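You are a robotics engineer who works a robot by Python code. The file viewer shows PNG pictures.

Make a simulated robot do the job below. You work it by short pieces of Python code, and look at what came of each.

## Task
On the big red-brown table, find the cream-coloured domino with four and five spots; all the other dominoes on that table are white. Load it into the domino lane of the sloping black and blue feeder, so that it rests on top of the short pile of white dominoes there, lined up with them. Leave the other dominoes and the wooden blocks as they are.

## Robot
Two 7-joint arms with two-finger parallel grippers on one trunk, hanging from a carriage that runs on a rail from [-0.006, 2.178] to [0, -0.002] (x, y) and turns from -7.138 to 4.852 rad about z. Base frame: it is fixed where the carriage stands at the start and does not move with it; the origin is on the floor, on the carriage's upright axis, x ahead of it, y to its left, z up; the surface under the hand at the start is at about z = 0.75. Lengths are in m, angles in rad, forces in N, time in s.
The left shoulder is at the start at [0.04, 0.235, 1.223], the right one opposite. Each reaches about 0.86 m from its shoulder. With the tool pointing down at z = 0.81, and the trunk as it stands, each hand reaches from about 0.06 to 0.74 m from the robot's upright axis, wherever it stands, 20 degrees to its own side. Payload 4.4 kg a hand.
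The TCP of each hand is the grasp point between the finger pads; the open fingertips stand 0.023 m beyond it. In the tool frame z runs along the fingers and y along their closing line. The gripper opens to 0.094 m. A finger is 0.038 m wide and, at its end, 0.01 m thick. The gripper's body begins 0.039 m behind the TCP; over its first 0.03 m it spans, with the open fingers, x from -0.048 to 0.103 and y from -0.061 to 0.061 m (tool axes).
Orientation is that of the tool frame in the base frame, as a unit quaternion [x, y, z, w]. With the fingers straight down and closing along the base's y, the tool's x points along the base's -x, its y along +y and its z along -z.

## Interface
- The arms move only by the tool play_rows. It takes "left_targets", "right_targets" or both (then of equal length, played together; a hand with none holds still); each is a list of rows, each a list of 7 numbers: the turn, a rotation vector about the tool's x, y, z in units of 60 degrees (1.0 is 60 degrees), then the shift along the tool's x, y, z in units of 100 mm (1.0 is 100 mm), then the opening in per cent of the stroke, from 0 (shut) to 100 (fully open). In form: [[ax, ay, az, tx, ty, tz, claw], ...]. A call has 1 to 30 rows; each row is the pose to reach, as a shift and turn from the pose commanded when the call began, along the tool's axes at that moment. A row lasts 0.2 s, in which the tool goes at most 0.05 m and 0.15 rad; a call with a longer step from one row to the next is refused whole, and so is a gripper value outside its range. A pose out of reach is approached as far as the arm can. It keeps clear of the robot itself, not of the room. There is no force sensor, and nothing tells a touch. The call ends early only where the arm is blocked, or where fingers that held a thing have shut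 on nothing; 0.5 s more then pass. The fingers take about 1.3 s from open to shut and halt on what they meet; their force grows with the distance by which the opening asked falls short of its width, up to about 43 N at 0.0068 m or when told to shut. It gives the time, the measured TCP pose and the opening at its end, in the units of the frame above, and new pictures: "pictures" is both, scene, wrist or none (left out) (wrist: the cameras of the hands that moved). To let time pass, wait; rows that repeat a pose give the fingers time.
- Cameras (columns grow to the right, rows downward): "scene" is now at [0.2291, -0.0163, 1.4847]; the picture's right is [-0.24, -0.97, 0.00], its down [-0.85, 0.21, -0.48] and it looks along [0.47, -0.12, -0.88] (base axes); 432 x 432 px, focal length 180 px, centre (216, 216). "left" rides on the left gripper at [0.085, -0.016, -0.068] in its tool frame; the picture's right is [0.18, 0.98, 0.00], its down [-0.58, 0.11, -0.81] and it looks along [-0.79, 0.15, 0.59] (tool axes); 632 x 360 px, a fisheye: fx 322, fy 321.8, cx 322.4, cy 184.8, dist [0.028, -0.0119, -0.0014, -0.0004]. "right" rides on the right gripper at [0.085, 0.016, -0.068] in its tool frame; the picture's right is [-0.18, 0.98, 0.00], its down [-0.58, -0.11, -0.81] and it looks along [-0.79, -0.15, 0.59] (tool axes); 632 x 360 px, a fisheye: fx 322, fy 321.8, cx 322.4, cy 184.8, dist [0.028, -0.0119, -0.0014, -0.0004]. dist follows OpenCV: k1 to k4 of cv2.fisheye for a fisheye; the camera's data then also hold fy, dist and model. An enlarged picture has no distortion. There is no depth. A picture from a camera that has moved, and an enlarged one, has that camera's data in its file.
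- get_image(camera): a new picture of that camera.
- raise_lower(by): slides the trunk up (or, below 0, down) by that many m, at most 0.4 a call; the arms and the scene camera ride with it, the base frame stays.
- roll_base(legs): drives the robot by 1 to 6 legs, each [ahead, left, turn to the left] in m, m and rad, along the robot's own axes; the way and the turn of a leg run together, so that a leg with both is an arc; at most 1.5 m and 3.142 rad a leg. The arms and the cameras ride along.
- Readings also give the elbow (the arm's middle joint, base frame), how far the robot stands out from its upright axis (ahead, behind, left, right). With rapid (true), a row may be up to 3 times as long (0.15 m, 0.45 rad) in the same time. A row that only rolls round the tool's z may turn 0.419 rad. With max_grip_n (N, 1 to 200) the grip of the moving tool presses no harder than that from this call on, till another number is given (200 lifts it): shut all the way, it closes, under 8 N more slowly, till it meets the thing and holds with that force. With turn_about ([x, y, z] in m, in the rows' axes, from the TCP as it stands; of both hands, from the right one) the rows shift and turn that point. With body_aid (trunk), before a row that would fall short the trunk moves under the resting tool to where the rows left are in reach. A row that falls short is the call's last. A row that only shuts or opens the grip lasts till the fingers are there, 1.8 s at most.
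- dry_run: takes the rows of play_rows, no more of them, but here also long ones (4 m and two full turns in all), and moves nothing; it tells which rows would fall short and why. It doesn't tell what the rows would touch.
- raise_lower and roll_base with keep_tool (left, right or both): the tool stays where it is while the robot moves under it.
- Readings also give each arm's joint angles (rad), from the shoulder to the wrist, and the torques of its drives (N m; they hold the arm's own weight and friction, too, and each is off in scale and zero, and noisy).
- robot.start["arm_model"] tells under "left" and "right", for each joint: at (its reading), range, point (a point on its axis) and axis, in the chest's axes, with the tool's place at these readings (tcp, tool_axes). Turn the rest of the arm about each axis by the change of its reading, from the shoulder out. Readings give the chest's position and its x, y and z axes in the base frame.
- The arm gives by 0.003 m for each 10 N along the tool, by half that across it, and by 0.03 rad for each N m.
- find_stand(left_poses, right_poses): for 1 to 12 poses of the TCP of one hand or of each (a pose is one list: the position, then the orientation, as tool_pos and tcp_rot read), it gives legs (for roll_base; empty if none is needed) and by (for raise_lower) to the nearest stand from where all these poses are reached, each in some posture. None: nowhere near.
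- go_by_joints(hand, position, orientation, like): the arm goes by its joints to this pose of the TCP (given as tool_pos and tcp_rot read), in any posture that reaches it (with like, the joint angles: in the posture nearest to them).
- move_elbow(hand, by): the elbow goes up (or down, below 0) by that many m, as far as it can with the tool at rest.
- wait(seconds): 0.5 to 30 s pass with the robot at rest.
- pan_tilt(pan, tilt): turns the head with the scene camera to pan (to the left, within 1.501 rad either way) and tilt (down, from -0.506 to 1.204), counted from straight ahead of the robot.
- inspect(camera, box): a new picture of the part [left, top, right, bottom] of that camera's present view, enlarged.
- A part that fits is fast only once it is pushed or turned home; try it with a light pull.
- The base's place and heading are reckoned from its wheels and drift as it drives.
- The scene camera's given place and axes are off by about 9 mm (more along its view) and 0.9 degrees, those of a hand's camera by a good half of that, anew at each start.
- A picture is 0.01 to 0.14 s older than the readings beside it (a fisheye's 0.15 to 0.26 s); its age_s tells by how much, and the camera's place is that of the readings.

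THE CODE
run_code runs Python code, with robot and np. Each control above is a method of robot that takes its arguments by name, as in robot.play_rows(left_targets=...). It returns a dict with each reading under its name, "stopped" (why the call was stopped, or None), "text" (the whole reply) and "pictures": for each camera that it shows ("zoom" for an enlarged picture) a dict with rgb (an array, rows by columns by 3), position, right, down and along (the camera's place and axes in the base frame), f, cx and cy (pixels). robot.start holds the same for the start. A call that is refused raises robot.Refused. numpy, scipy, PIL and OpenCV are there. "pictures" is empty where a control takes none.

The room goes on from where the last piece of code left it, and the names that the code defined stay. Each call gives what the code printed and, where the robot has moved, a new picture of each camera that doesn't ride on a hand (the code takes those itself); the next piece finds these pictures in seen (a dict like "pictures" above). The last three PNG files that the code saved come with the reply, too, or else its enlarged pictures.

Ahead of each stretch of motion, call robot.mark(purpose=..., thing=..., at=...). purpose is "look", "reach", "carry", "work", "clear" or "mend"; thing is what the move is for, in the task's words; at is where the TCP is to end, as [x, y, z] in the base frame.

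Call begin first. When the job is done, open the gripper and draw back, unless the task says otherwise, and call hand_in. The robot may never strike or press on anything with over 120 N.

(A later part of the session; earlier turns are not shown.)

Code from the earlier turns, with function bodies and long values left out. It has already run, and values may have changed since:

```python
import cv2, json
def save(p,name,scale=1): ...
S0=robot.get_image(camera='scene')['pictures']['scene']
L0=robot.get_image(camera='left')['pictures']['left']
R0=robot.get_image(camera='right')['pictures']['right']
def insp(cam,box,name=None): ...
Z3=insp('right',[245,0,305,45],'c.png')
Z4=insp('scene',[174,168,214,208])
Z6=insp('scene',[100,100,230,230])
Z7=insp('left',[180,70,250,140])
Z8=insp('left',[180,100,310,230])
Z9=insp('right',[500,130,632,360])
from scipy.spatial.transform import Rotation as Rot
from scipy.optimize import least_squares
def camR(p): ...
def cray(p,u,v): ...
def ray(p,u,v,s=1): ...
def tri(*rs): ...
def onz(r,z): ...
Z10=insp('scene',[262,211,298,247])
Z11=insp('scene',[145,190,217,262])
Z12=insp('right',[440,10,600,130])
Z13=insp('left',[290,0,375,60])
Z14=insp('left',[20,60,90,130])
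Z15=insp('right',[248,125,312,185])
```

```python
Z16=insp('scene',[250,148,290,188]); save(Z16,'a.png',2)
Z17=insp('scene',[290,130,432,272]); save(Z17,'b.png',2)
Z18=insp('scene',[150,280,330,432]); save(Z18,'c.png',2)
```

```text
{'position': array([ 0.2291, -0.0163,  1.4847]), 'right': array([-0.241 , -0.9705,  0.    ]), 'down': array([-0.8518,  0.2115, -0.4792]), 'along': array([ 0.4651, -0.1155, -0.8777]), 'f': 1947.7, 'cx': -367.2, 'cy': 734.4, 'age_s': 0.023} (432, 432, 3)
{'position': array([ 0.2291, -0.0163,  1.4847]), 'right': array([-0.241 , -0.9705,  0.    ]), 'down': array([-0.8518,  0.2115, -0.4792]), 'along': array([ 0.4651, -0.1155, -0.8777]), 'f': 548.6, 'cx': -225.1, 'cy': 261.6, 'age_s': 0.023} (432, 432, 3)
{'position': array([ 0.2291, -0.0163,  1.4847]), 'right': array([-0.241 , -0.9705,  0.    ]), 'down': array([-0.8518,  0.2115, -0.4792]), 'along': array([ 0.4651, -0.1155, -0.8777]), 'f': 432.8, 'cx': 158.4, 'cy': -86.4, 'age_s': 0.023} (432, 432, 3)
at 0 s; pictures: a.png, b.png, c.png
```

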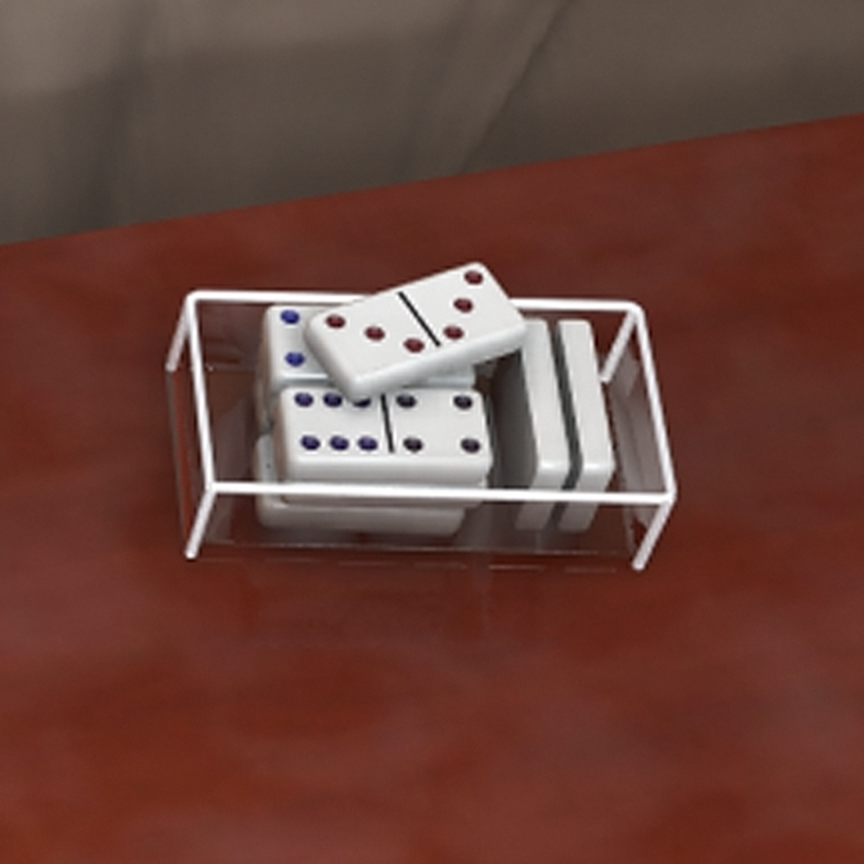

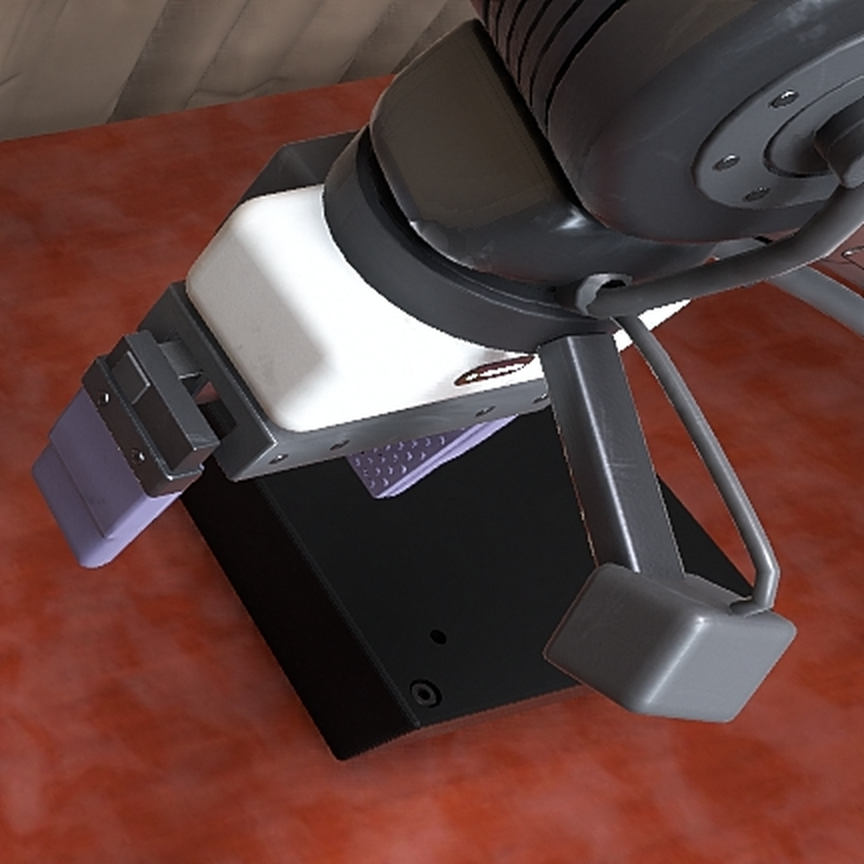

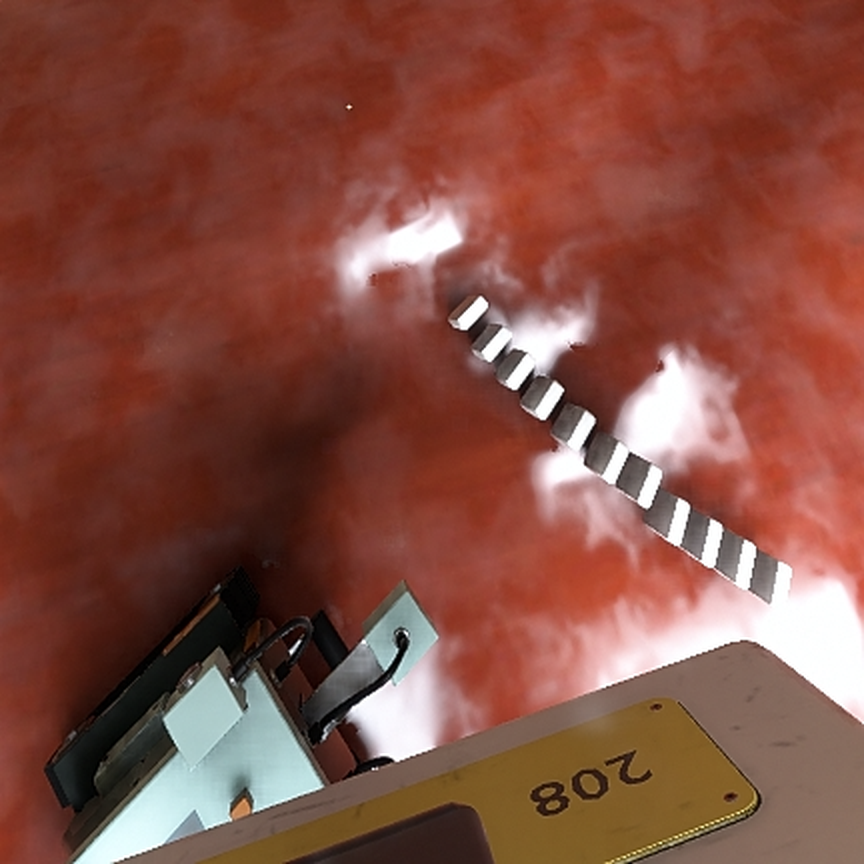

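```python
obs=[] # (name, cam, view, pic, u, v)
def add(name,cam,view,p,u,v,s): obs.append((name,cam,view,p,u/s,v/s))
def addm(cam,view,p,s,**kw):
    for k,(u,v) in kw.items(): add(k,cam,view,p,u,v,s)
addm('scene','s0',Z4,2,midfar=(269,275),railin=(493,527),railout=(492,540),railbot=(465,556))
addm('left','l0',Z7,1.5,midfar=(527,686),railin=(308,183),railout=(314,165),railbot=(371,160))
addm('scene','s0',Z6,2,sq=(449,404)); addm('left','l0',Z8,1.5,sq=(484,648))
addm('scene','s0',Z10,2,d5c=(500,455),d5a=(552,450),d5b=(515,503),d4a=(369,329),d4b=(331,381),d4c=(433,372),d4d=(396,425),d5d=(486,406),d5e=(449,459))
addm('right','r0',Z3,1,d5c=(265,212),d5a=(217,214),d5b=(256,159),d4a=(371.5,348),d4b=(411.5,297.5),d4c=(318,301),d4d=(357.5,249.5),d5d=(274,263),d5e=(313.5,210))
addm('scene','s0',Z11,2,p5n=(222,477),p5f=(223,412),p6a=(73,516),p6b=(99,412),p4=(346,426),plate=(731,418))
addm('left','l0',Z13,1.5,p5n=(438,260),p5f=(376,446),p6a=(824,337),p6b=(663,591),p4=(107,276))
addm('right','r0',Z12,1.5,p5n=(531,454),p5f=(495,506),p6a=(634,428),p6b=(559,510),p4=(398,488),plate=(98,475))
addm('scene','s0',Z16,2,r3a=(473,276),r3b=(335,321),r4=(470,445),r6=(310,442))
addm('left','l0',Z14,1.5,r3a=(480,618),r3b=(603,623),r4=(459,491),r6=(618,540))
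addm('right','r0',Z15,1.5,r3a=(427,637),r3b=(591,601),r4=(443,467),r6=(629,477))
def BA(obs,extra=None,sig=0.0006,verbose=True):
    names=sorted({o[0] for o in obs if sum(q[0]==o[0] for q in obs)>1}); ob=[o for o in obs if o[0] in names]
    cams=['scene','left','right']; views=sorted({o[2] for o in ob})
    X0=np.array([tri(*[ray(o[3],o[4],o[5]) for o in ob if o[0]==n])[0] for n in names])
    pre=[(names.index(o[0]),cams.index(o[1]),views.index(o[2]),np.array(o[3]['position']),camR(o[3]),cray(o[3],o[4],o[5])) for o in ob]
    nv=len(views)
    def unpack(x): return x[:18].reshape(3,6),x[18:18+6*nv].reshape(nv,6),x[18+6*nv:].reshape(-1,3)
    def res(x):
        C,V,X=unpack(x); r=[]
        cache={}
        for i,c,v,o,R,d in pre:
            if v not in cache:
                e=C[c]+V[v]; cache[v]=(o+R@e[:3],R@Rot.from_rotvec(e[3:]).as_matrix())
            oo,RR=cache[v]
            q=RR.T@(X[i]-oo); q/=np.linalg.norm(q); r.append((q-d)/sig)
        r.append(C[0]/np.array([.005,.005,.008,.009,.009,.009]))
        for c in (1,2): r.append(C[c]/np.array([.003,.003,.004,.005,.005,.005]))
        r.append((V/np.array([.0012]*3+[.002]*3)).ravel())
        if extra: r.append(np.array(extra(dict(zip(names,X)),C)))
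        return np.concatenate(r)
    s=least_squares(res,np.r_[np.zeros(18+6*nv),X0.ravel()],x_scale=0.001,loss='soft_l1',f_scale=2)
    C,V,X=unpack(s.x); r=res(s.x)
    if verbose:
        print(C); print(dict(zip(views,V)))
        for n,x in zip(names,X): print(n,x,[round(float(np.linalg.norm(r[3*k:3*k+3])),1) for k,o in enumerate(ob) if o[0]==n])
    return dict(zip(cams,C)),dict(zip(views,V)),dict(zip(names,X))
def ex(P,C):
    z=[P[k][2] for k in P if k[0]=='d' and k[1] in '45']
    return [(a-np.mean(z))/0.0003 for a in z]
CC,VV,PP=BA(obs,ex)
```

```text
[[ 0.0034  0.002   0.0055 -0.0066  0.0058  0.0048]
 [ 0.0021  0.0009 -0.0024  0.0014  0.0012 -0.0026]
 [-0.0005  0.0005  0.0029 -0.0022 -0.0014  0.002 ]]
{'l0': array([ 0.0003,  0.0001, -0.0002,  0.0002,  0.0002, -0.0004]), 'r0': array([-0.0001,  0.0001,  0.0002, -0.0003, -0.0002,  0.0003]), 's0': array([ 0.0002,  0.0001,  0.0001, -0.0003,  0.0003,  0.0002])}
d4a [ 0.4996 -0.3778  0.7431] [0.1, 0.1]
d4b [ 0.4913 -0.3665  0.7431] [0.2, 0.1]
d4c [ 0.4883 -0.3859  0.7431] [0.2, 0.1]
d4d [ 0.48   -0.3747  0.7431] [0.2, 0.1]
d5a [ 0.4681 -0.4008  0.7431] [0.2, 0.1]
d5b [ 0.4599 -0.3896  0.7431] [0.1, 0.1]
d5c [ 0.4696 -0.391   0.7431] [0.2, 0.1]
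d5d [ 0.4794 -0.3926  0.7431] [0.0, 0.0]
d5e [ 0.4711 -0.3813  0.7431] [0.2, 0.1]
midfar [ 0.714  -0.0227  0.9037] [0.1, 0.1]
p4 [0.5972 0.0726 0.7696] [0.5, 0.2, 0.3]
p5f [0.6046 0.1114 0.7864] [0.3, 0.2, 0.2]
p5n [0.5795 0.1147 0.787 ] [0.3, 0.1, 0.1]
p6a [0.5871 0.1713 0.7679] [0.4, 0.2, 0.6]
p6b [0.6258 0.1587 0.768 ] [0.1, 0.1, 0.0]
plate [ 0.5785 -0.0648  0.7427] [0.6, 0.5]
r3a [ 0.8467 -0.4882  0.7717] [0.1, 0.1, 0.1]
r3b [ 0.8405 -0.4491  0.7724] [0.1, 0.2, 0.1]
r4 [ 0.8027 -0.4715  0.7628] [0.1, 0.2, 0.3]
r6 [ 0.8125 -0.4336  0.7634] [0.1, 0.1, 0.1]
railbot [ 0.678  -0.0479  0.8543] [0.7, 0.4]
railin [ 0.6794 -0.0543  0.8591] [0.3, 0.2]
railout [ 0.6773 -0.0535  0.8582] [0.0, 0.0]
sq [0.7477 0.0285 0.9921] [0.7, 0.4]
at 0 s; pictures: none, as the robot has not moved
```

```python
def corr(p,cam,view=None):
    e=CC[cam]+(VV[view] if view in VV else 0); R=camR(p); R2=R@Rot.from_rotvec(e[3:]).as_matrix()
    q=dict(p); q['position']=np.array(p['position'])+R@e[:3]; q['right'],q['down'],q['along']=R2.T; return q
def proj(p,X):
    q=(np.atleast_2d(X)-p['position'])@camR(p)
    if p.get('model')=='fisheye':
        r=np.hypot(q[:,0],q[:,1]); th=np.arctan2(r,q[:,2]); k=p['dist']; td=th*(1+k[0]*th**2+k[1]*th**4+k[2]*th**6+k[3]*th**8)
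        return np.stack([p['f']*td*q[:,0]/r+p['cx'],p['fy']*td*q[:,1]/r+p['cy']],1)
    return np.stack([p['f']*q[:,0]/q[:,2]+p['cx'],p['f']*q[:,1]/q[:,2]+p['cy']],1)
cs=lambda p:corr(p,'scene','s0'); cl=lambda p:corr(p,'left','l0'); cr=lambda p:corr(p,'right','r0')
def pl(p,a,b,s):
    o,d1=ray(p,*a,s);_,d2=ray(p,*b,s); n=np.cross(d1,d2); return o,n/np.linalg.norm(n),np.linalg.norm(n)
def vdir(ls):
    N=np.array([l[1]*l[2] for l in ls]); d=np.linalg.svd(N)[2][-1]; print('res',[round(float(l[1]@d),4) for l in ls]); return d
U=vdir([pl(cs(Z4),(493,527),(0,196),2),pl(cs(Z4),(572,260),(222,0),2),pl(cl(Z7),(308,183),(812,948),1.5),pl(cl(Z7),(371,160),(890,948),1.5),pl(cl(Z8),(266,0),(857,843),1.5),pl(cl(Z8),(243,187),(650,822),1.5),pl(cr(Z9),(234,183),(948,683),1.5),pl(cs(Z6),(710,478),(135,3),2)])
U*=np.sign(U[2]); print('U',U,'slope',np.degrees(np.arcsin(U[2])),'head',np.degrees(np.arctan2(U[1],U[0])))
W=np.cross(U,[0,0,1]);W/=np.linalg.norm(W); N=np.cross(W,U); print(W,N)
N2=vdir([pl(cs(Z4),(190,318),(352,223),2),pl(cl(Z7),(342,722),(635,675),1.5),pl(cs(Z4),(402,127),(537,52),2),pl(cl(Z8),(195,642),(358,586),1.5),pl(cl(Z8),(160,578),(322,529),1.5)]);print(N2)
O=PP['midfar'].copy(); F=np.stack([W,U,N],1)
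loc=lambda X:(X-O)@F*1000
for k in ['railin','railout','railbot','sq']: print(k,loc(PP[k]))
def onpl(r,P0,n): o,d=r; return o+d*((P0-o)@n)/(d@n)
print('top face pts')
for q in [(255,357),(269,275),(352,223),(190,318),(334,330),(342,345),(283,387)]: print(q,loc(onpl(ray(cs(Z4),*q,2),O,U)))
for q in [(564,579),(342,722),(385,600),(635,675),(445,707),(500,699)]: print(q,loc(onpl(ray(cl(Z7),*q,1.5),O,U)))
def line_wn(*ls):
    A=np.array([[l[1]@W,l[1]@N] for l in ls]); b=np.array([l[1]@(l[0]-O) for l in ls]); return np.linalg.lstsq(A,b,rcond=None)[0]*1000
print('near wall in',line_wn(pl(cs(Z4),(493,527),(0,196),2),pl(cl(Z7),(308,183),(812,948),1.5)))
print('far wall outer top',line_wn(pl(cs(Z4),(0,10),(320,240),2),pl(cl(Z8),(243,187),(650,822),1.5)))
print('wood far top',line_wn(pl(cs(Z6),(710,478),(135,3),2),pl(cl(Z8),(100,585),(210,770),1.5)))
```

```text
res [0.0081, 0.0077, -0.0088, -0.0118, 0.0163, -0.0125, -0.0017, -0.003]
U [0.237  0.6259 0.743 ] slope 47.98852929489363 head 69.25638349481649
[ 0.9352 -0.3542  0.    ] [-0.2632 -0.6948  0.6693]
res [0.0202, 0.0049, -0.0058, -0.0044, 0.0063]
[-0.2924 -0.6791  0.6733]
railin [-21.1287 -61.1515   1.1969]
railout [-23.4013 -61.8342   0.6432]
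railbot [-24.7103 -61.0092  -6.0846]
sq [ 13.3543 105.6851  14.6855]
top face pts
(255, 357) [-20.2582   0.       1.9631]
(269, 275) [-0.0691  0.      0.0531]
(352, 223) [ 1.1334  0.     23.5775]
(190, 318) [  0.5755   0.     -23.8017]
(334, 330) [-24.6539  -0.      25.6567]
(342, 345) [-29.6766  -0.      29.2613]
(283, 387) [-32.2381   0.      13.5204]
(564, 579) [-19.9059  -0.       1.4983]
(342, 722) [ 0.5014 -0.     24.6353]
(385, 600) [-21.2499   0.      25.2621]
(635, 675) [  1.8512  -0.     -16.1264]
(445, 707) [ 1.2637 -0.     10.8492]
(500, 699) [ 1.6884 -0.      3.2039]
near wall in [-24.1113   4.1125]
far wall outer top [10.867   4.1899]
wood far top [64.0087 48.7205]
at 0 s; pictures: none, as the robot has not moved
```

```python
from scipy.ndimage import map_coordinates, gaussian_filter
def fitedge(p,a,b,s,half=4,n=40,verbose=True):
    im=gaussian_filter(np.array(p['rgb']).astype(float),(0.7,0.7,0)); a=np.array(a)/s;b=np.array(b)/s
    t=(b-a)/np.linalg.norm(b-a); nn=np.array([-t[1],t[0]]); ks=np.arange(-half,half+.01,.1); pts=[]
    for f in np.linspace(.03,.97,n):
        c=a+(b-a)*f; P=c+ks[:,None]*nn
        v=np.stack([map_coordinates(im[...,k],[P[:,1]-.5,P[:,0]-.5],order=3,mode='nearest',prefilter=False) for k in range(3)],1)
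        g=np.linalg.norm(np.gradient(v,axis=0),axis=1); pts.append((f,ks[np.argmax(g)]))
    pts=np.array(pts); r=least_squares(lambda x:x[0]+x[1]*pts[:,0]-pts[:,1],[np.median(pts[:,1]),0],loss='cauchy',f_scale=.3)
    A=(a+nn*r.x[0])*s;B=(b+nn*(r.x[0]+r.x[1]))*s
    if verbose: print('edge',A,B,'mad',np.median(abs(r.fun)).round(2))
    return A,B
def ple(p,a,b,s,**k): return pl(p,*fitedge(p,a,b,s,**k),s)
ls=[ple(cs(Z4),(465,556),(0,240),2),ple(cs(Z4),(572,260),(232,0),2),ple(cs(Z4),(515,300),(108,0),2),ple(cl(Z7),(371,160),(890,948),1.5),ple(cl(Z8),(272,0),(857,843),1.5),ple(cl(Z8),(243,187),(650,822),1.5),ple(cl(Z8),(190,315),(497,805),1.5),ple(cr(Z9),(234,183),(948,683),1.5),ple(cr(Z9),(255,280),(935,755),1.5)]
U=vdir(ls);U*=np.sign(U[2]); print('U',U,'slope',np.degrees(np.arcsin(U[2])),'head',np.degrees(np.arctan2(U[1],U[0])))
Z19=insp('scene',[290,170,350,230]); save(Z19,'a.png',2)
Z20=insp('right',[95,90,255,250]); save(Z20,'b.png',1.5)
Z21=insp('right',[410,50,570,220]); save(Z21,'c.png',1.5)
```

```text
edge [464.8494 556.2216] [ -3.3545 244.9363] mad 0.09
edge [573.3711 258.207 ] [231.6106   0.5092] mad 0.04
edge [514.127  301.1843] [106.3108   2.2917] mad 0.04
edge [370.2611 160.4867] [894.8776 944.7875] mad 0.05
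edge [277.1022  -3.5407] [861.5262 839.859 ] mad 0.15
edge [241.4136 188.0168] [650.5997 821.6156] mad 0.04
edge [189.456  315.3409] [497.1503 804.9059] mad 0.05
edge [233.5432 183.6523] [953.9205 674.5455] mad 0.15
edge [259.6992 273.2727] [937.4346 751.5147] mad 3.01
res [-0.0035, -0.0039, -0.0036, -0.0061, 0.0095, -0.0069, -0.0075, -0.0042, 0.004]
U [0.1991 0.6193 0.7595] slope 49.41871817237624 head 72.17358839500389
{'position': array([ 0.2291, -0.0163,  1.4847]), 'right': array([-0.241 , -0.9705,  0.    ]), 'down': array([-0.8518,  0.2115, -0.4792]), 'along': array([ 0.4651, -0.1155, -0.8777]), 'f': 1298.4, 'cx': -532.8, 'cy': 331.2, 'age_s': 0.023} (432, 432, 3)
{'position': array([ 0.2697, -0.2602,  1.2633]), 'right': array([ 0.1843,  0.9828, -0.0016]), 'down': array([ 0.5821, -0.1078,  0.8059]), 'along': array([ 0.7919, -0.1495, -0.592 ]), 'f': 960.4, 'cx': 835.6, 'cy': 372.7, 'age_s': 0.172} (632, 632, 3)
{'position': array([ 0.2697, -0.2602,  1.2633]), 'right': array([ 0.1843,  0.9828, -0.0016]), 'down': array([ 0.5821, -0.1078,  0.8059]), 'along': array([ 0.7919, -0.1495, -0.592 ]), 'f': 844.0, 'cx': -235.9, 'cy': 495.0, 'age_s': 0.172} (632, 632, 3)
at 0 s; pictures: a.png, b.png, c.png
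```

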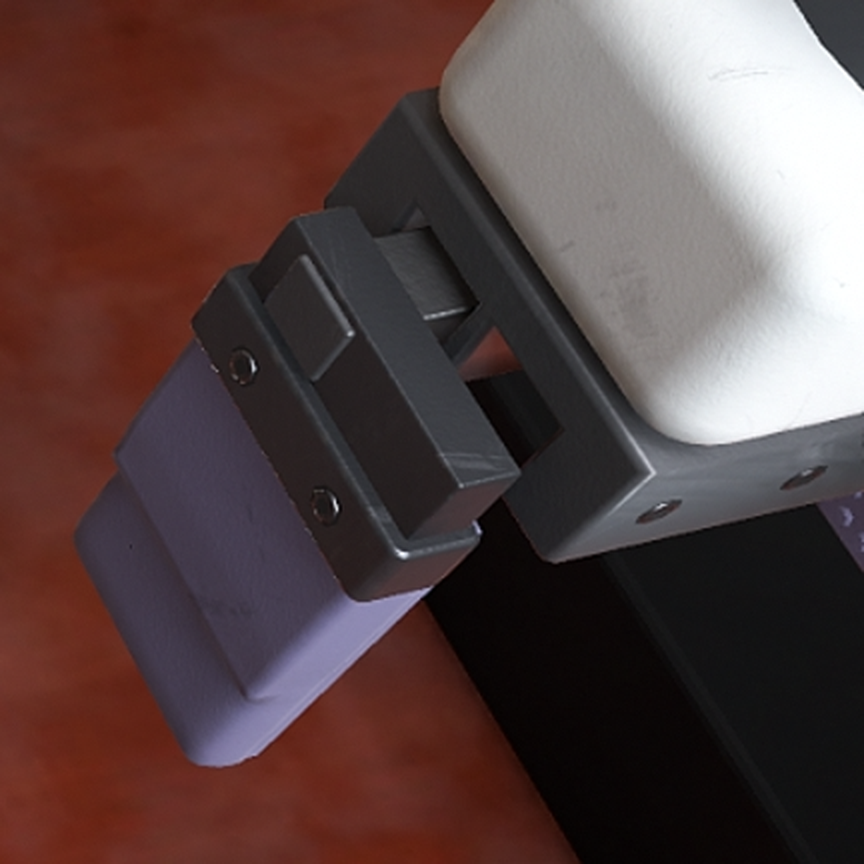

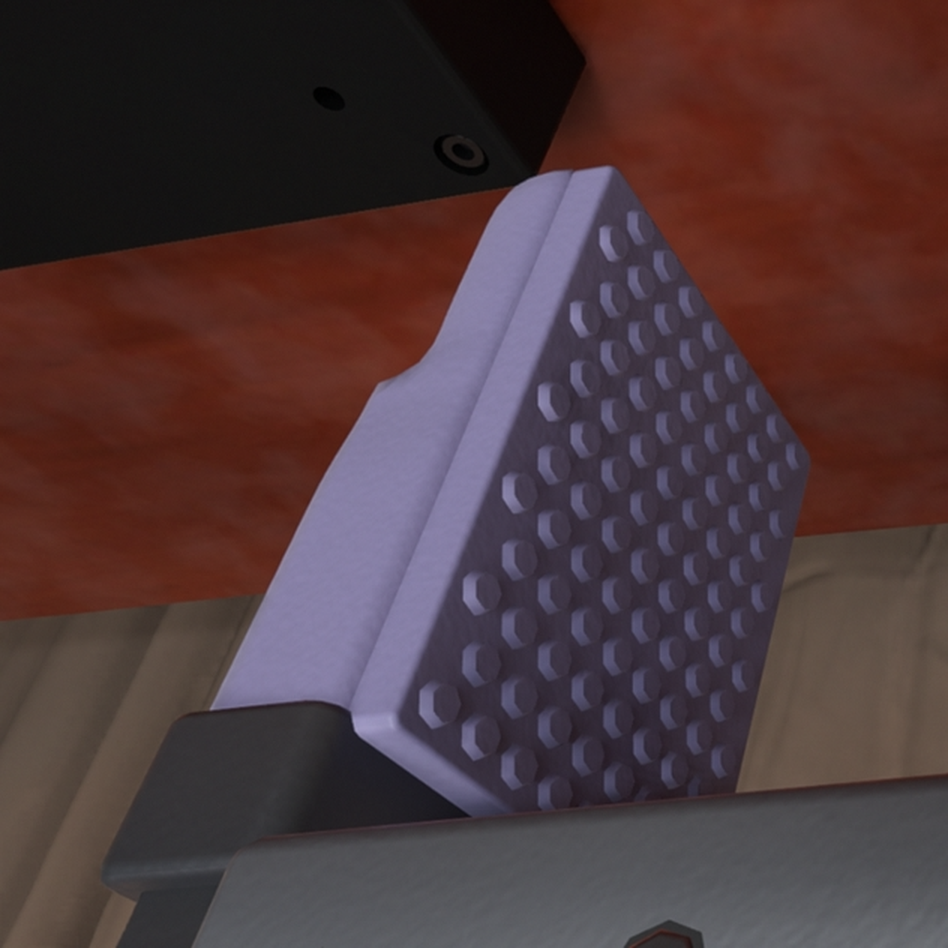

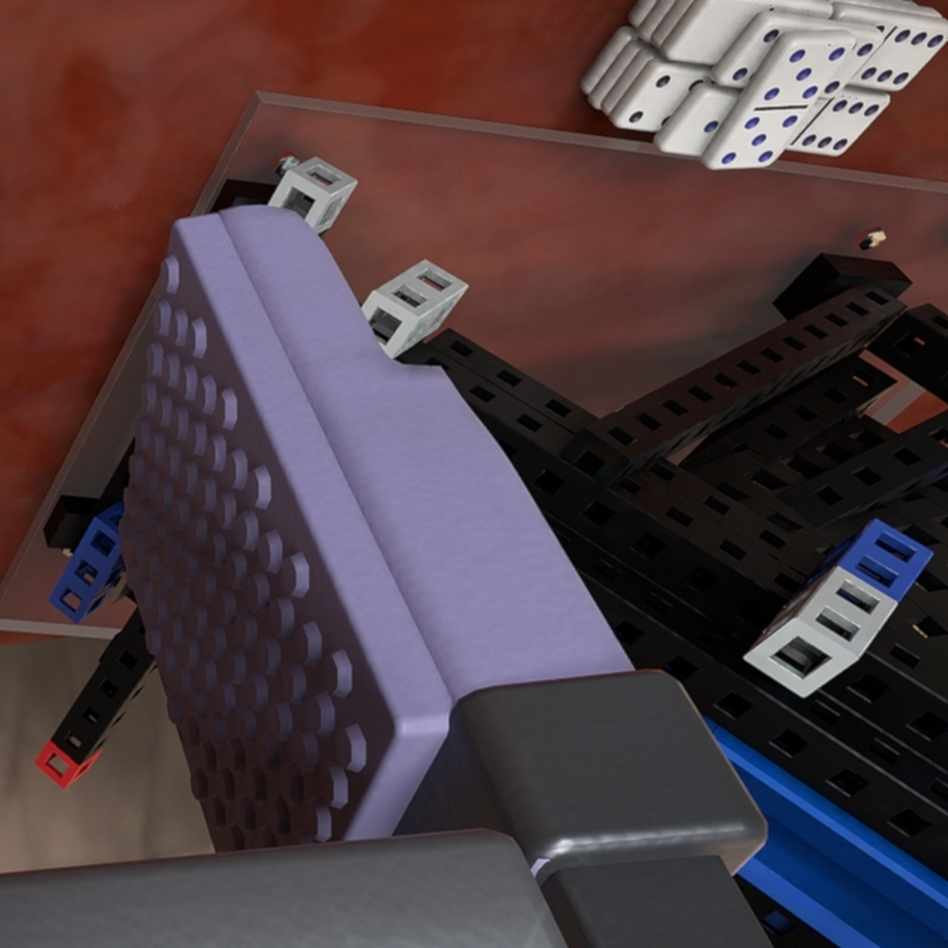

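```python
U=vdir(ls[:8]);U*=np.sign(U[2]); print('U',U,'slope',np.degrees(np.arcsin(U[2])),'head',np.degrees(np.arctan2(U[1],U[0])))
# plate edge heading
a,b=fitedge(Z13,(0,297),(948,822),1.5); A=onz(ray(cl(Z13),*a,1.5),.736);B=onz(ray(cl(Z13),*b,1.5),.736);print('plate heading',np.degrees(np.arctan2(*(B-A)[[1,0]])))
W=np.cross(U,[0,0,1]);W/=np.linalg.norm(W); N=np.cross(W,U);F=np.stack([W,U,N],1)
st=robot.start
Tr=(np.array(st['right_tool_pos']),Rot.from_quat(st['right_tcp_rot']).as_matrix())
def intool(r,T): return T[1].T@(r[0]-T[0]),T[1].T@r[1]
for nm,p,y,pts in [('Z20',Z20,-.047,[(612,167),(810,462),(397,725)]),('Z21',Z21,.047,[(174,222),(396,728)])]:
    for q in pts:
        o,d=intool(ray(p,*q,1.5),Tr)
        print(nm,q,onpl((np.array([.085,.016,-.068]),d),np.array([0,y,0]),np.array([0,1,0])))
print('post',loc(tri(ray(cl(Z8),600,343,1.5),ray(cr(Z21),800,659,1.5))[0]),tri(ray(cl(Z8),600,343,1.5),ray(cr(Z21),800,659,1.5)))
print('sq',loc(PP['sq']))
print('near wall in',line_wn(ple(cs(Z4),(493,527),(283,385),2),ple(cl(Z7),(308,183),(635,675),1.5)))
print('near wall bottom',line_wn(ls[0],ls[3]))
print('wood wall bottom/top',line_wn(ls[1],ls[6]))
print('wood near top',line_wn(ple(cs(Z4),(700,178),(545,55),2),pl(cl(Z8),(125,522),(268,775),1.5)))
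for q in [(700,178),(711,90),(570,250)]: print(loc(onpl(ray(cs(Z4),*q,2),O-U*.056,U)))
print('box',tri(ray(cs(Z17),426,693,2),ray(cr(R0),35,91,2)),tri(ray(cs(Z17),438,637,2),ray(cr(R0),184,30,2)))
print(onz(ray(cs(Z17),340,760,2),.736),onz(ray(cr(R0),371,166,2),.736))
for q in [(497,635),(626,748)]: print('row',onz(ray(cs(S0),*q,2),.784))
```

```text
res [-0.0018, -0.0028, -0.0024, -0.0057, 0.01, -0.0069, -0.0079, -0.0016]
U [0.2049 0.6201 0.7573] slope 49.22337811831102 head 71.71196517528473
edge [ -0.0092 297.0167] [946.7773 824.2079] mad 0.09
plate heading 72.0229190074996
Z20 (612, 167) [ 0.0227 -0.047   0.0236]
Z20 (810, 462) [-0.0136 -0.047   0.0235]
Z20 (397, 725) [ 0.0217 -0.047  -0.0259]
Z21 (174, 222) [0.0209 0.047  0.026 ]
Z21 (396, 728) [ 0.0211  0.047  -0.025 ]
post [-79.8478 101.6469  23.7027] (array([0.6534, 0.0484, 0.9962]), [np.float64(0.5), np.float64(0.5)])
sq [ 15.905  105.5675  12.8794]
edge [492.5294 527.6959] [282.5518 385.6629] mad 0.09
edge [307.3033 183.463 ] [633.5799 675.9438] mad 0.06
near wall in [-24.0015   3.1193]
near wall bottom [-28.4582  -3.2944]
wood wall bottom/top [36.007  16.2604]
edge [696.5721 182.3197] [543.4946  56.897 ] mad 0.28
wood near top [42.0052 47.6734]
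[ 35.103 -56.     53.878]
[ 57.2068 -56.      53.9864]
[ 34.7254 -56.      18.4876]
box (array([ 0.255 , -0.1383,  1.3503]), [np.float64(8.7), np.float64(8.7)]) (array([ 0.356 , -0.6887,  0.7752]), [np.float64(0.6), np.float64(0.6)])
[ 0.3007 -0.6036  0.736 ] [ 0.5778 -0.6067  0.736 ]
row [ 0.188  -0.1243  0.784 ]
row [ 0.0014 -0.262   0.784 ]
at 0 s; pictures: none, as the robot has not moved
```

```python
Z22=insp('scene',[80,135,180,235]); save(Z22,'a.png',2)
Z23=insp('scene',[315,150,425,260]); save(Z23,'b.png',2)
Z24=insp('scene',[372,205,428,261]); save(Z24,'c.png',2)
```

```text
{'position': array([ 0.2291, -0.0163,  1.4847]), 'right': array([-0.241 , -0.9705,  0.    ]), 'down': array([-0.8518,  0.2115, -0.4792]), 'along': array([ 0.4651, -0.1155, -0.8777]), 'f': 779.1, 'cx': 587.5, 'cy': 349.9, 'age_s': 0.023} (432, 432, 3)
{'position': array([ 0.2291, -0.0163,  1.4847]), 'right': array([-0.241 , -0.9705,  0.    ]), 'down': array([-0.8518,  0.2115, -0.4792]), 'along': array([ 0.4651, -0.1155, -0.8777]), 'f': 708.2, 'cx': -388.8, 'cy': 259.2, 'age_s': 0.023} (432, 432, 3)
{'position': array([ 0.2291, -0.0163,  1.4847]), 'right': array([-0.241 , -0.9705,  0.    ]), 'down': array([-0.8518,  0.2115, -0.4792]), 'along': array([ 0.4651, -0.1155, -0.8777]), 'f': 1391.2, 'cx': -1203.4, 'cy': 84.9, 'age_s': 0.023} (432, 432, 3)
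at 0 s; pictures: a.png, b.png, c.png
```

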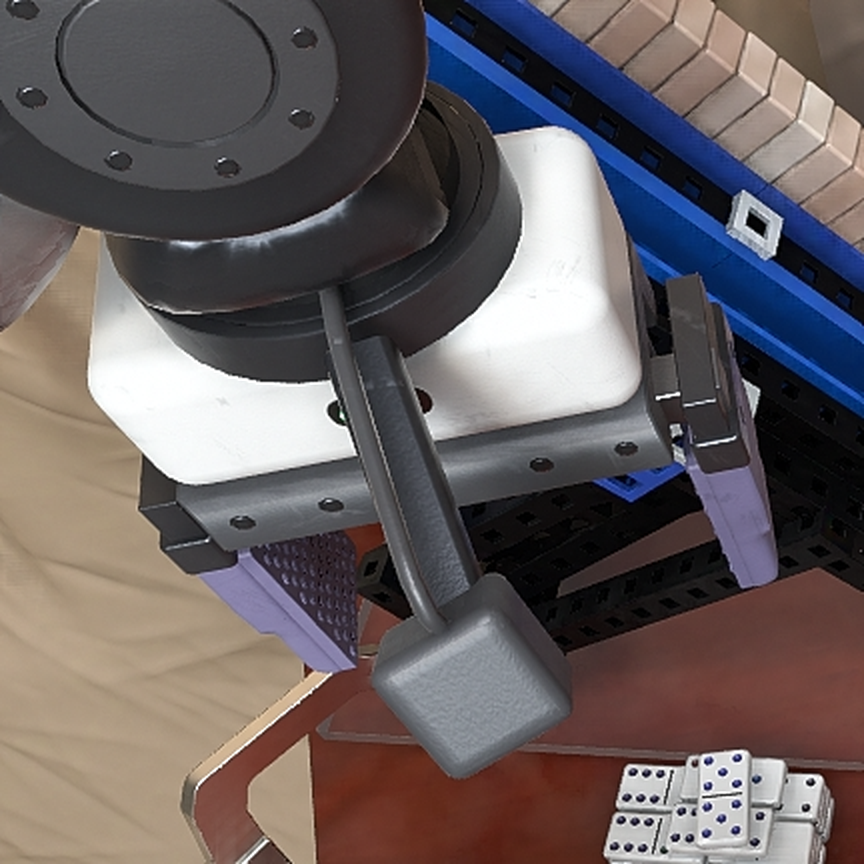

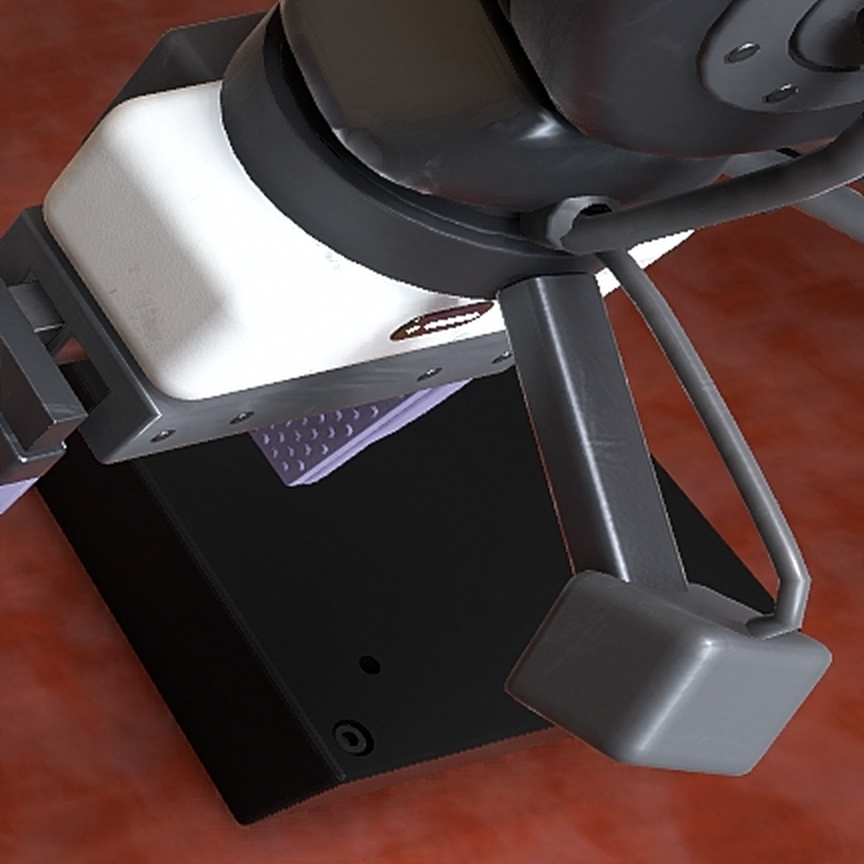

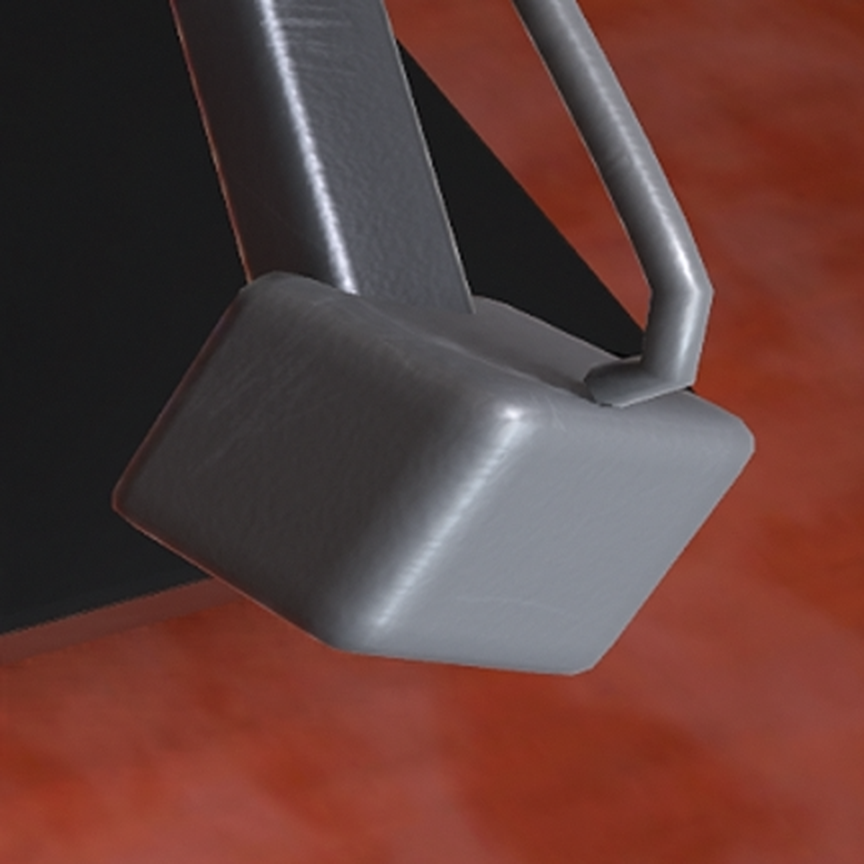

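```python
Z25=insp('left',[80,55,260,255]); save(Z25,'a.png',1.5)
Z26=insp('left',[370,100,530,285]); save(Z26,'b.png',1.5)
Z27=insp('scene',[95,165,175,230]); save(Z27,'c.png',2)
```

```text
{'position': array([0.3973, 0.0671, 1.2315]), 'right': array([-0.1856,  0.9826,  0.0012]), 'down': array([0.5809, 0.1086, 0.8067]), 'along': array([ 0.7925,  0.1504, -0.591 ]), 'f': 788.1, 'cx': 782.9, 'cy': 417.4, 'age_s': 0.201} (632, 632, 3)
{'position': array([0.3973, 0.0671, 1.2315]), 'right': array([-0.1856,  0.9826,  0.0012]), 'down': array([0.5809, 0.1086, 0.8067]), 'along': array([ 0.7925,  0.1504, -0.591 ]), 'f': 923.4, 'cx': -108.9, 'cy': 287.8, 'age_s': 0.201} (632, 632, 3)
{'position': array([ 0.2291, -0.0163,  1.4847]), 'right': array([-0.241 , -0.9705,  0.    ]), 'down': array([-0.8518,  0.2115, -0.4792]), 'along': array([ 0.4651, -0.1155, -0.8777]), 'f': 973.8, 'cx': 653.4, 'cy': 315.9, 'age_s': 0.023} (432, 432, 3)
at 0 s; pictures: a.png, b.png, c.png
```

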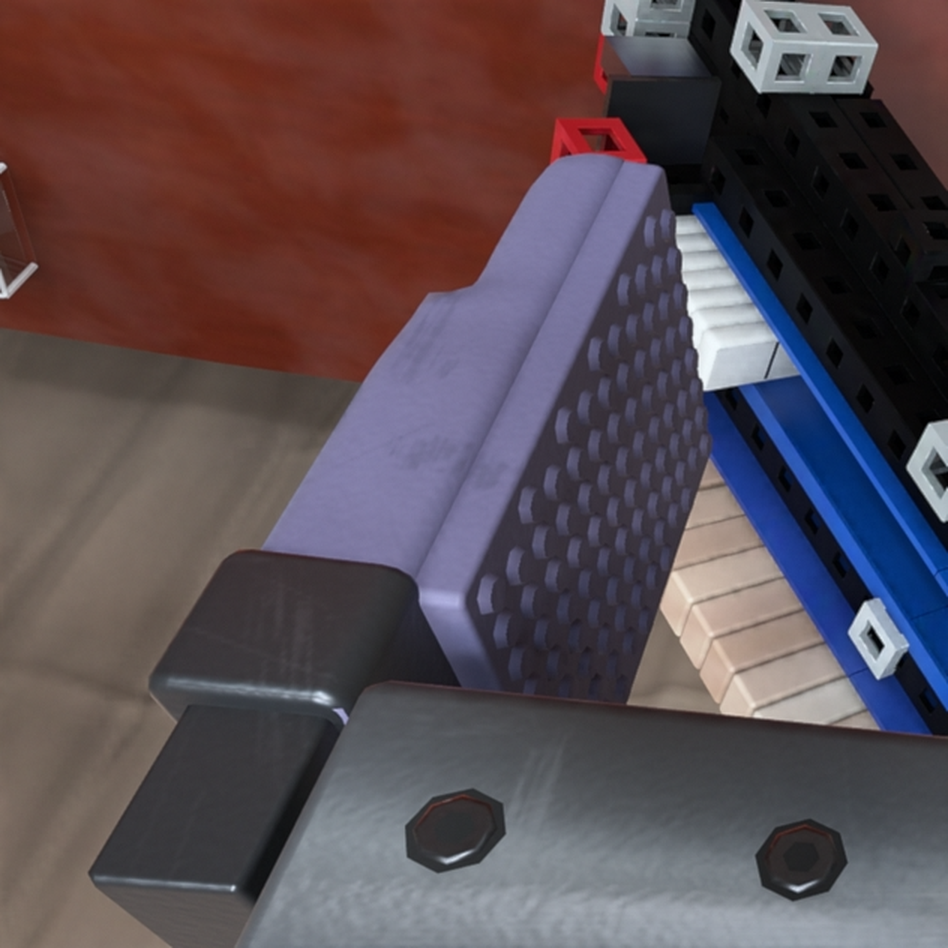

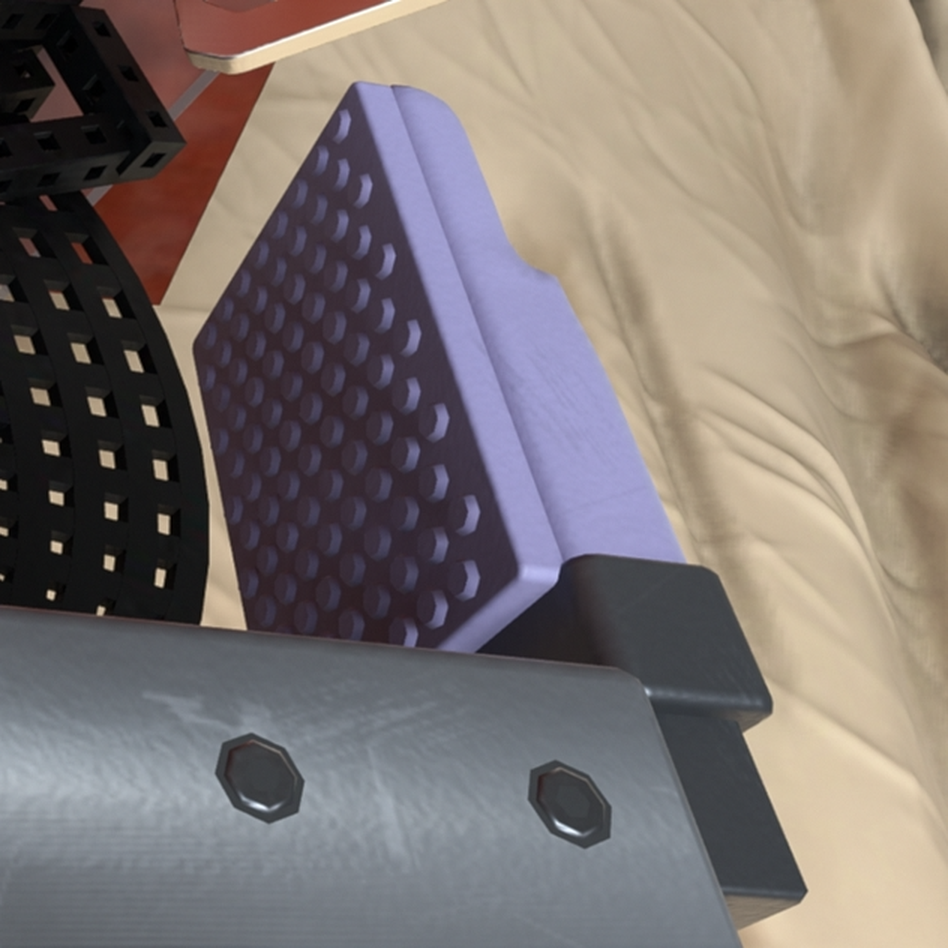

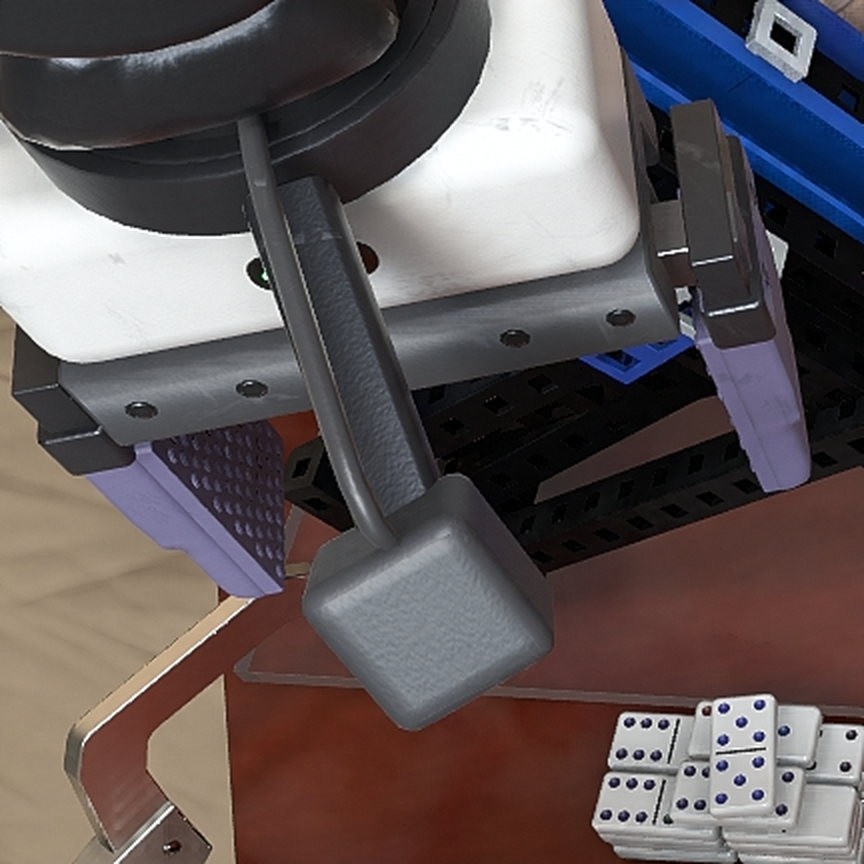

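```python
def orth(M): u,_,vt=np.linalg.svd(M); return u@vt
MOUNT={'right':(np.array([.085,.016,-.068]),orth(np.array([[-.185,.983,0],[-.582,-.1095,-.806],[-.792,-.149,.592]]).T)),
       'left':(np.array([.085,-.016,-.068]),orth(np.array([[.185,.983,0],[-.582,.1095,-.806],[-.792,.149,.592]]).T))}
Rdown=np.diag([-1.,1,-1])
CMD={'right':(np.array([.355,-.275,1.194]),Rdown.copy()),'left':(np.array([.485,.085,1.164]),Rdown.copy())}
VIEWS={'s0':('scene',np.array(S0['position']),camR(S0),.0012,.002)}
def regview(name,hand,rd,pic):
    Rc=camR(pic)@MOUNT[hand][1].T; pc=np.array(pic['position'])-Rc@MOUNT[hand][0]
    pr=np.array(rd[hand+'_tool_pos']); Rr=Rot.from_quat(rd[hand+'_tcp_rot']).as_matrix()
    p0,R0_=CMD[hand]
    print(name,'read-cmd',(pr-p0)*1000,'cam-cmd',(pc-p0)*1000,Rot.from_matrix(R0_.T@Rr).as_rotvec(),Rot.from_matrix(R0_.T@Rc).as_rotvec())
    VIEWS[name]=(hand,(2*p0+pr+pc)/4,orth(.3*R0_+Rr+Rc),.0007,.0015)
regview('l0','left',st,L0);regview('r0','right',st,R0)
gobs=[] # (landmark fn key, toolview, camview, pic,u,v, opening)
def addg(tv,cv,p,s,op=.094,**kw):
    for k,(u,v) in kw.items(): gobs.append((k,tv,cv,p,u/s,v/s,op))
addg('l0','l0',Z25,1.5,am=(455,830),bm=(801,859),tfm=(663,166),bfm=(464,603))
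addg('l0','l0',Z26,1.5,bp=(260,778),ap=(570,804),tfp=(356,82),trp=(192,347),bfp=(522,574))
addg('r0','r0',Z20,1.5,tfm=(612,166),trm=(811,462),bfm=(397,725))
addg('r0','r0',Z21,1.5,tfp=(174,221),bfp=(396,728))
addg('r0','r0',R0,2,am=(273,540),bm=(395,541),bp=(813,515),ap=(991,491))
addg('l0','s0',Z27,2,ap=(142,410),bp=(251,388),bm=(515,338),am=(621,317),tfp=(285,593))
addg('r0','s0',Z19,2,ap=(659,512),bp=(804,477))
addg('r0','s0',Z23,2,bm=(428,374),am=(503,357),tfm=(288,487))
def gl(k,G,op):
    sg=1 if k[-1]=='p' else -1
    xs,ya,yb,zs,xp,dy,zt,zb=G
    return np.array({'a':(xs,sg*ya,zs),'b':(xs,sg*yb,zs),'tf':(xp,sg*(op/2+dy),zt),'tr':(-xp,sg*(op/2+dy),zt),'bf':(xp,sg*(op/2+dy),zb)}[k[:-1]])
G0=np.array([.027,.04,.024,-.045,.019,.0005,.023,-.023]);GS=np.array([.01,.01,.01,.01,.0004,.0005,.0004,.002])
def BA2(extra=None,sig=.0006,show=True):
    global CAMP,TOOLP,PP,GG,MT,CE
    names=sorted({o[0] for o in obs if len({q[2] for q in obs if q[0]==o[0]})>1}); ob=[o for o in obs if o[0] in names]
    cams=['scene','left','right']; views=list(VIEWS); nv=len(views)
    X0=np.array([tri(*[ray(o[3],o[4],o[5]) for o in ob if o[0]==n])[0] for n in names])
    pre=[(names.index(o[0]),o[2],cray(o[3],o[4],o[5])) for o in ob]; gpre=[(g[0],g[1],g[2],cray(g[3],g[4],g[5]),g[6]) for g in gobs]
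    def un(x): return x[:18].reshape(3,6),x[18:26]+G0,x[26:26+6*nv].reshape(nv,6),x[26+6*nv:].reshape(-1,3)
    ap=lambda T,e:(T[0]+T[1]@e[:3],T[1]@Rot.from_rotvec(e[3:]).as_matrix())
    def poses(C,V):
        cp={};tp={};mt={h:ap(MOUNT[h],C[cams.index(h)]) for h in MOUNT}
        for v,e in zip(views,V):
            c,p,R,_,_=VIEWS[v]; T=ap((p,R),e)
            if c=='scene': cp[v]=ap(T,C[0])
            else: tp[v]=T; cp[v]=(T[0]+T[1]@mt[c][0],T[1]@mt[c][1])
        return cp,tp,mt
    def res(x):
        C,G,V,X=un(x);cp,tp,_=poses(C,V);r=[]
        for i,v,d in pre:
            q=cp[v][1].T@(X[i]-cp[v][0]); r.append((q/np.linalg.norm(q)-d)/sig)
        for k,tv,v,d,op in gpre:
            q=cp[v][1].T@(tp[tv][0]+tp[tv][1]@gl(k,G,op)-cp[v][0]); r.append((q/np.linalg.norm(q)-d)/(.002 if tv==v else .001))
        r.append(C[0]/np.array([.005,.005,.008,.009,.009,.009]))
        for c in (1,2): r.append(C[c]/np.array([.003,.003,.004,.005,.005,.005]))
        for v,e in zip(views,V): r.append(e/np.repeat(VIEWS[v][3:5],3))
        r.append((G-G0)/GS)
        if extra: r.append(np.array(extra(dict(zip(names,X)),C)))
        return np.concatenate(r)
    s=least_squares(res,np.r_[np.zeros(26+6*nv),X0.ravel()],x_scale=.001)
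    s=least_squares(res,s.x,x_scale=.001,loss='soft_l1',f_scale=2,max_nfev=15)
    C,GG,V,X=un(s.x);r=res(s.x);CAMP,TOOLP,MT=poses(C,V);PP=dict(zip(names,X));CE=C
    sd=np.sqrt(np.diag(np.linalg.inv(s.jac.T@s.jac)))[26+6*nv:].reshape(-1,3)
    if show:
        print(C);print('G',GG);print({v:e for v,e in zip(views,V)})
        for n,x,e in zip(names,X,sd): print(n,x,(e*1000).round(1),[round(float(np.linalg.norm(r[3*k:3*k+3])),1) for k,o in enumerate(ob) if o[0]==n])
        print([(g[0],g[2],round(float(np.linalg.norm(r[3*(len(ob)+k):3*(len(ob)+k)+3])),1)) for k,g in enumerate(gobs)])
def cv(p,view):
    q=dict(p);q['position']=CAMP[view][0];q['right'],q['down'],q['along']=CAMP[view][1].T;return q
cs=lambda p:cv(p,'s0');cl=lambda p:cv(p,'l0');cr=lambda p:cv(p,'r0')
addm('left','l0',Z8,1.5,post=(600,343));addm('right','r0',Z21,1.5,post=(800,659))
addm('scene','s0',Z23,2,boxhole=(370,665));addm('right','r0',R0,2,boxhole=(184,30))
BA2(ex)
```

```text
l0 read-cmd [ 1.8  0.  -0.3] cam-cmd [-2.637  -1.7444 -0.3844] [ 0.     0.    -0.002] [-0.0015 -0.0011 -0.0006]
r0 read-cmd [-0.2  0.  -0.2] cam-cmd [-0.3069 -1.257   1.3049] [0. 0. 0.] [ 0.0016  0.0002 -0.0006]
[[-0.0001 -0.0001  0.0051 -0.0066  0.007   0.0015]
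 [ 0.0041  0.0039 -0.0068  0.0042  0.0005 -0.0062]
 [ 0.0004  0.0025  0.0005 -0.0082  0.0051  0.0017]]
G [ 0.0261  0.0394  0.0216 -0.0469  0.0187  0.0004  0.0232 -0.0274]
{'s0': array([-0.    , -0.    ,  0.0001, -0.0003,  0.0003,  0.0001]), 'l0': array([-0.0001, -0.    , -0.0005,  0.0005,  0.001 ,  0.    ]), 'r0': array([ 0.0001,  0.    ,  0.0005,  0.0001, -0.0009, -0.0004])}
boxhole [ 0.3495 -0.6318  0.8367] [ 2.9 12.6 13.9] [0.4, 0.3]
d4a [ 0.4986 -0.3705  0.7562] [1.8 1.4 2.6] [0.1, 0.0]
d4b [ 0.4903 -0.3595  0.7562] [1.8 1.3 2.6] [0.1, 0.0]
d4c [ 0.4875 -0.3786  0.7562] [1.8 1.4 2.6] [0.1, 0.1]
d4d [ 0.4793 -0.3676  0.7562] [1.7 1.4 2.6] [0.2, 0.1]
d5a [ 0.4677 -0.3933  0.7562] [1.7 1.5 2.6] [0.2, 0.1]
d5b [ 0.4595 -0.3822  0.7562] [1.7 1.4 2.6] [0.1, 0.0]
d5c [ 0.4691 -0.3837  0.7562] [1.7 1.4 2.6] [0.2, 0.1]
d5d [ 0.4787 -0.3851  0.7562] [1.7 1.4 2.6] [0.1, 0.0]
d5e [ 0.4705 -0.3741  0.7562] [1.7 1.4 2.6] [0.2, 0.1]
midfar [ 0.709  -0.0197  0.9135] [2.5 0.9 2.6] [0.4, 0.2]
p4 [0.5933 0.0733 0.7813] [1.8 1.  2.3] [0.5, 0.2, 0.2]
p5f [0.6005 0.1117 0.798 ] [1.8 1.1 2.3] [0.4, 0.2, 0.4]
p5n [0.5759 0.1149 0.7982] [1.7 1.1 2.3] [0.1, 0.2, 0.3]
p6a [0.5828 0.1704 0.7802] [1.8 1.3 2.5] [0.2, 0.1, 0.3]
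p6b [0.6206 0.158  0.7808] [1.9 1.3 2.6] [0.2, 0.2, 0.0]
plate [ 0.576  -0.062   0.7541] [1.9 1.  2.6] [0.5, 0.4]
post [0.6496 0.0507 1.0039] [1.5 0.8 1.5] [0.4, 0.7]
r3a [ 0.8384 -0.4766  0.787 ] [2.8 2.  2.8] [0.2, 0.1, 0.2]
r3b [ 0.8325 -0.4384  0.7874] [2.7 1.8 2.7] [0.2, 0.1, 0.1]
r4 [ 0.7952 -0.4604  0.7782] [2.6 1.9 2.7] [0.1, 0.1, 0.1]
r6 [ 0.8049 -0.4234  0.7785] [2.6 1.7 2.7] [0.1, 0.2, 0.1]
railbot [ 0.6734 -0.0448  0.8653] [2.3 1.  2.8] [0.8, 0.5]
railin [ 0.6747 -0.0511  0.87  ] [2.3 1.  2.7] [0.1, 0.1]
railout [ 0.6726 -0.0503  0.8691] [2.3 1.  2.7] [0.2, 0.1]
sq [0.7423 0.0312 1.0003] [2.5 0.9 2.1] [0.1, 0.0]
[('am', 'l0', 0.1), ('bm', 'l0', 0.2), ('tfm', 'l0', 0.6), ('bfm', 'l0', 0.2), ('bp', 'l0', 0.2), ('ap', 'l0', 0.2), ('tfp', 'l0', 0.4), ('trp', 'l0', 0.2), ('bfp', 'l0', 0.1), ('tfm', 'r0', 0.2), ('trm', 'r0', 0.5), ('bfm', 'r0', 1.2), ('tfp', 'r0', 0.4), ('bfp', 'r0', 0.3), ('am', 'r0', 0.3), ('bm', 'r0', 0.1), ('bp', 'r0', 0.2), ('ap', 'r0', 0.2), ('ap', 's0', 0.1), ('bp', 's0', 0.7), ('bm', 's0', 0.2), ('am', 's0', 0.4), ('tfp', 's0', 1.1), ('ap', 's0', 0.2), ('bp', 's0', 0.4), ('bm', 's0', 0.1), ('am', 's0', 0.2), ('tfm', 's0', 0.7)]
at 0 s; pictures: none, as the robot has not moved
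```

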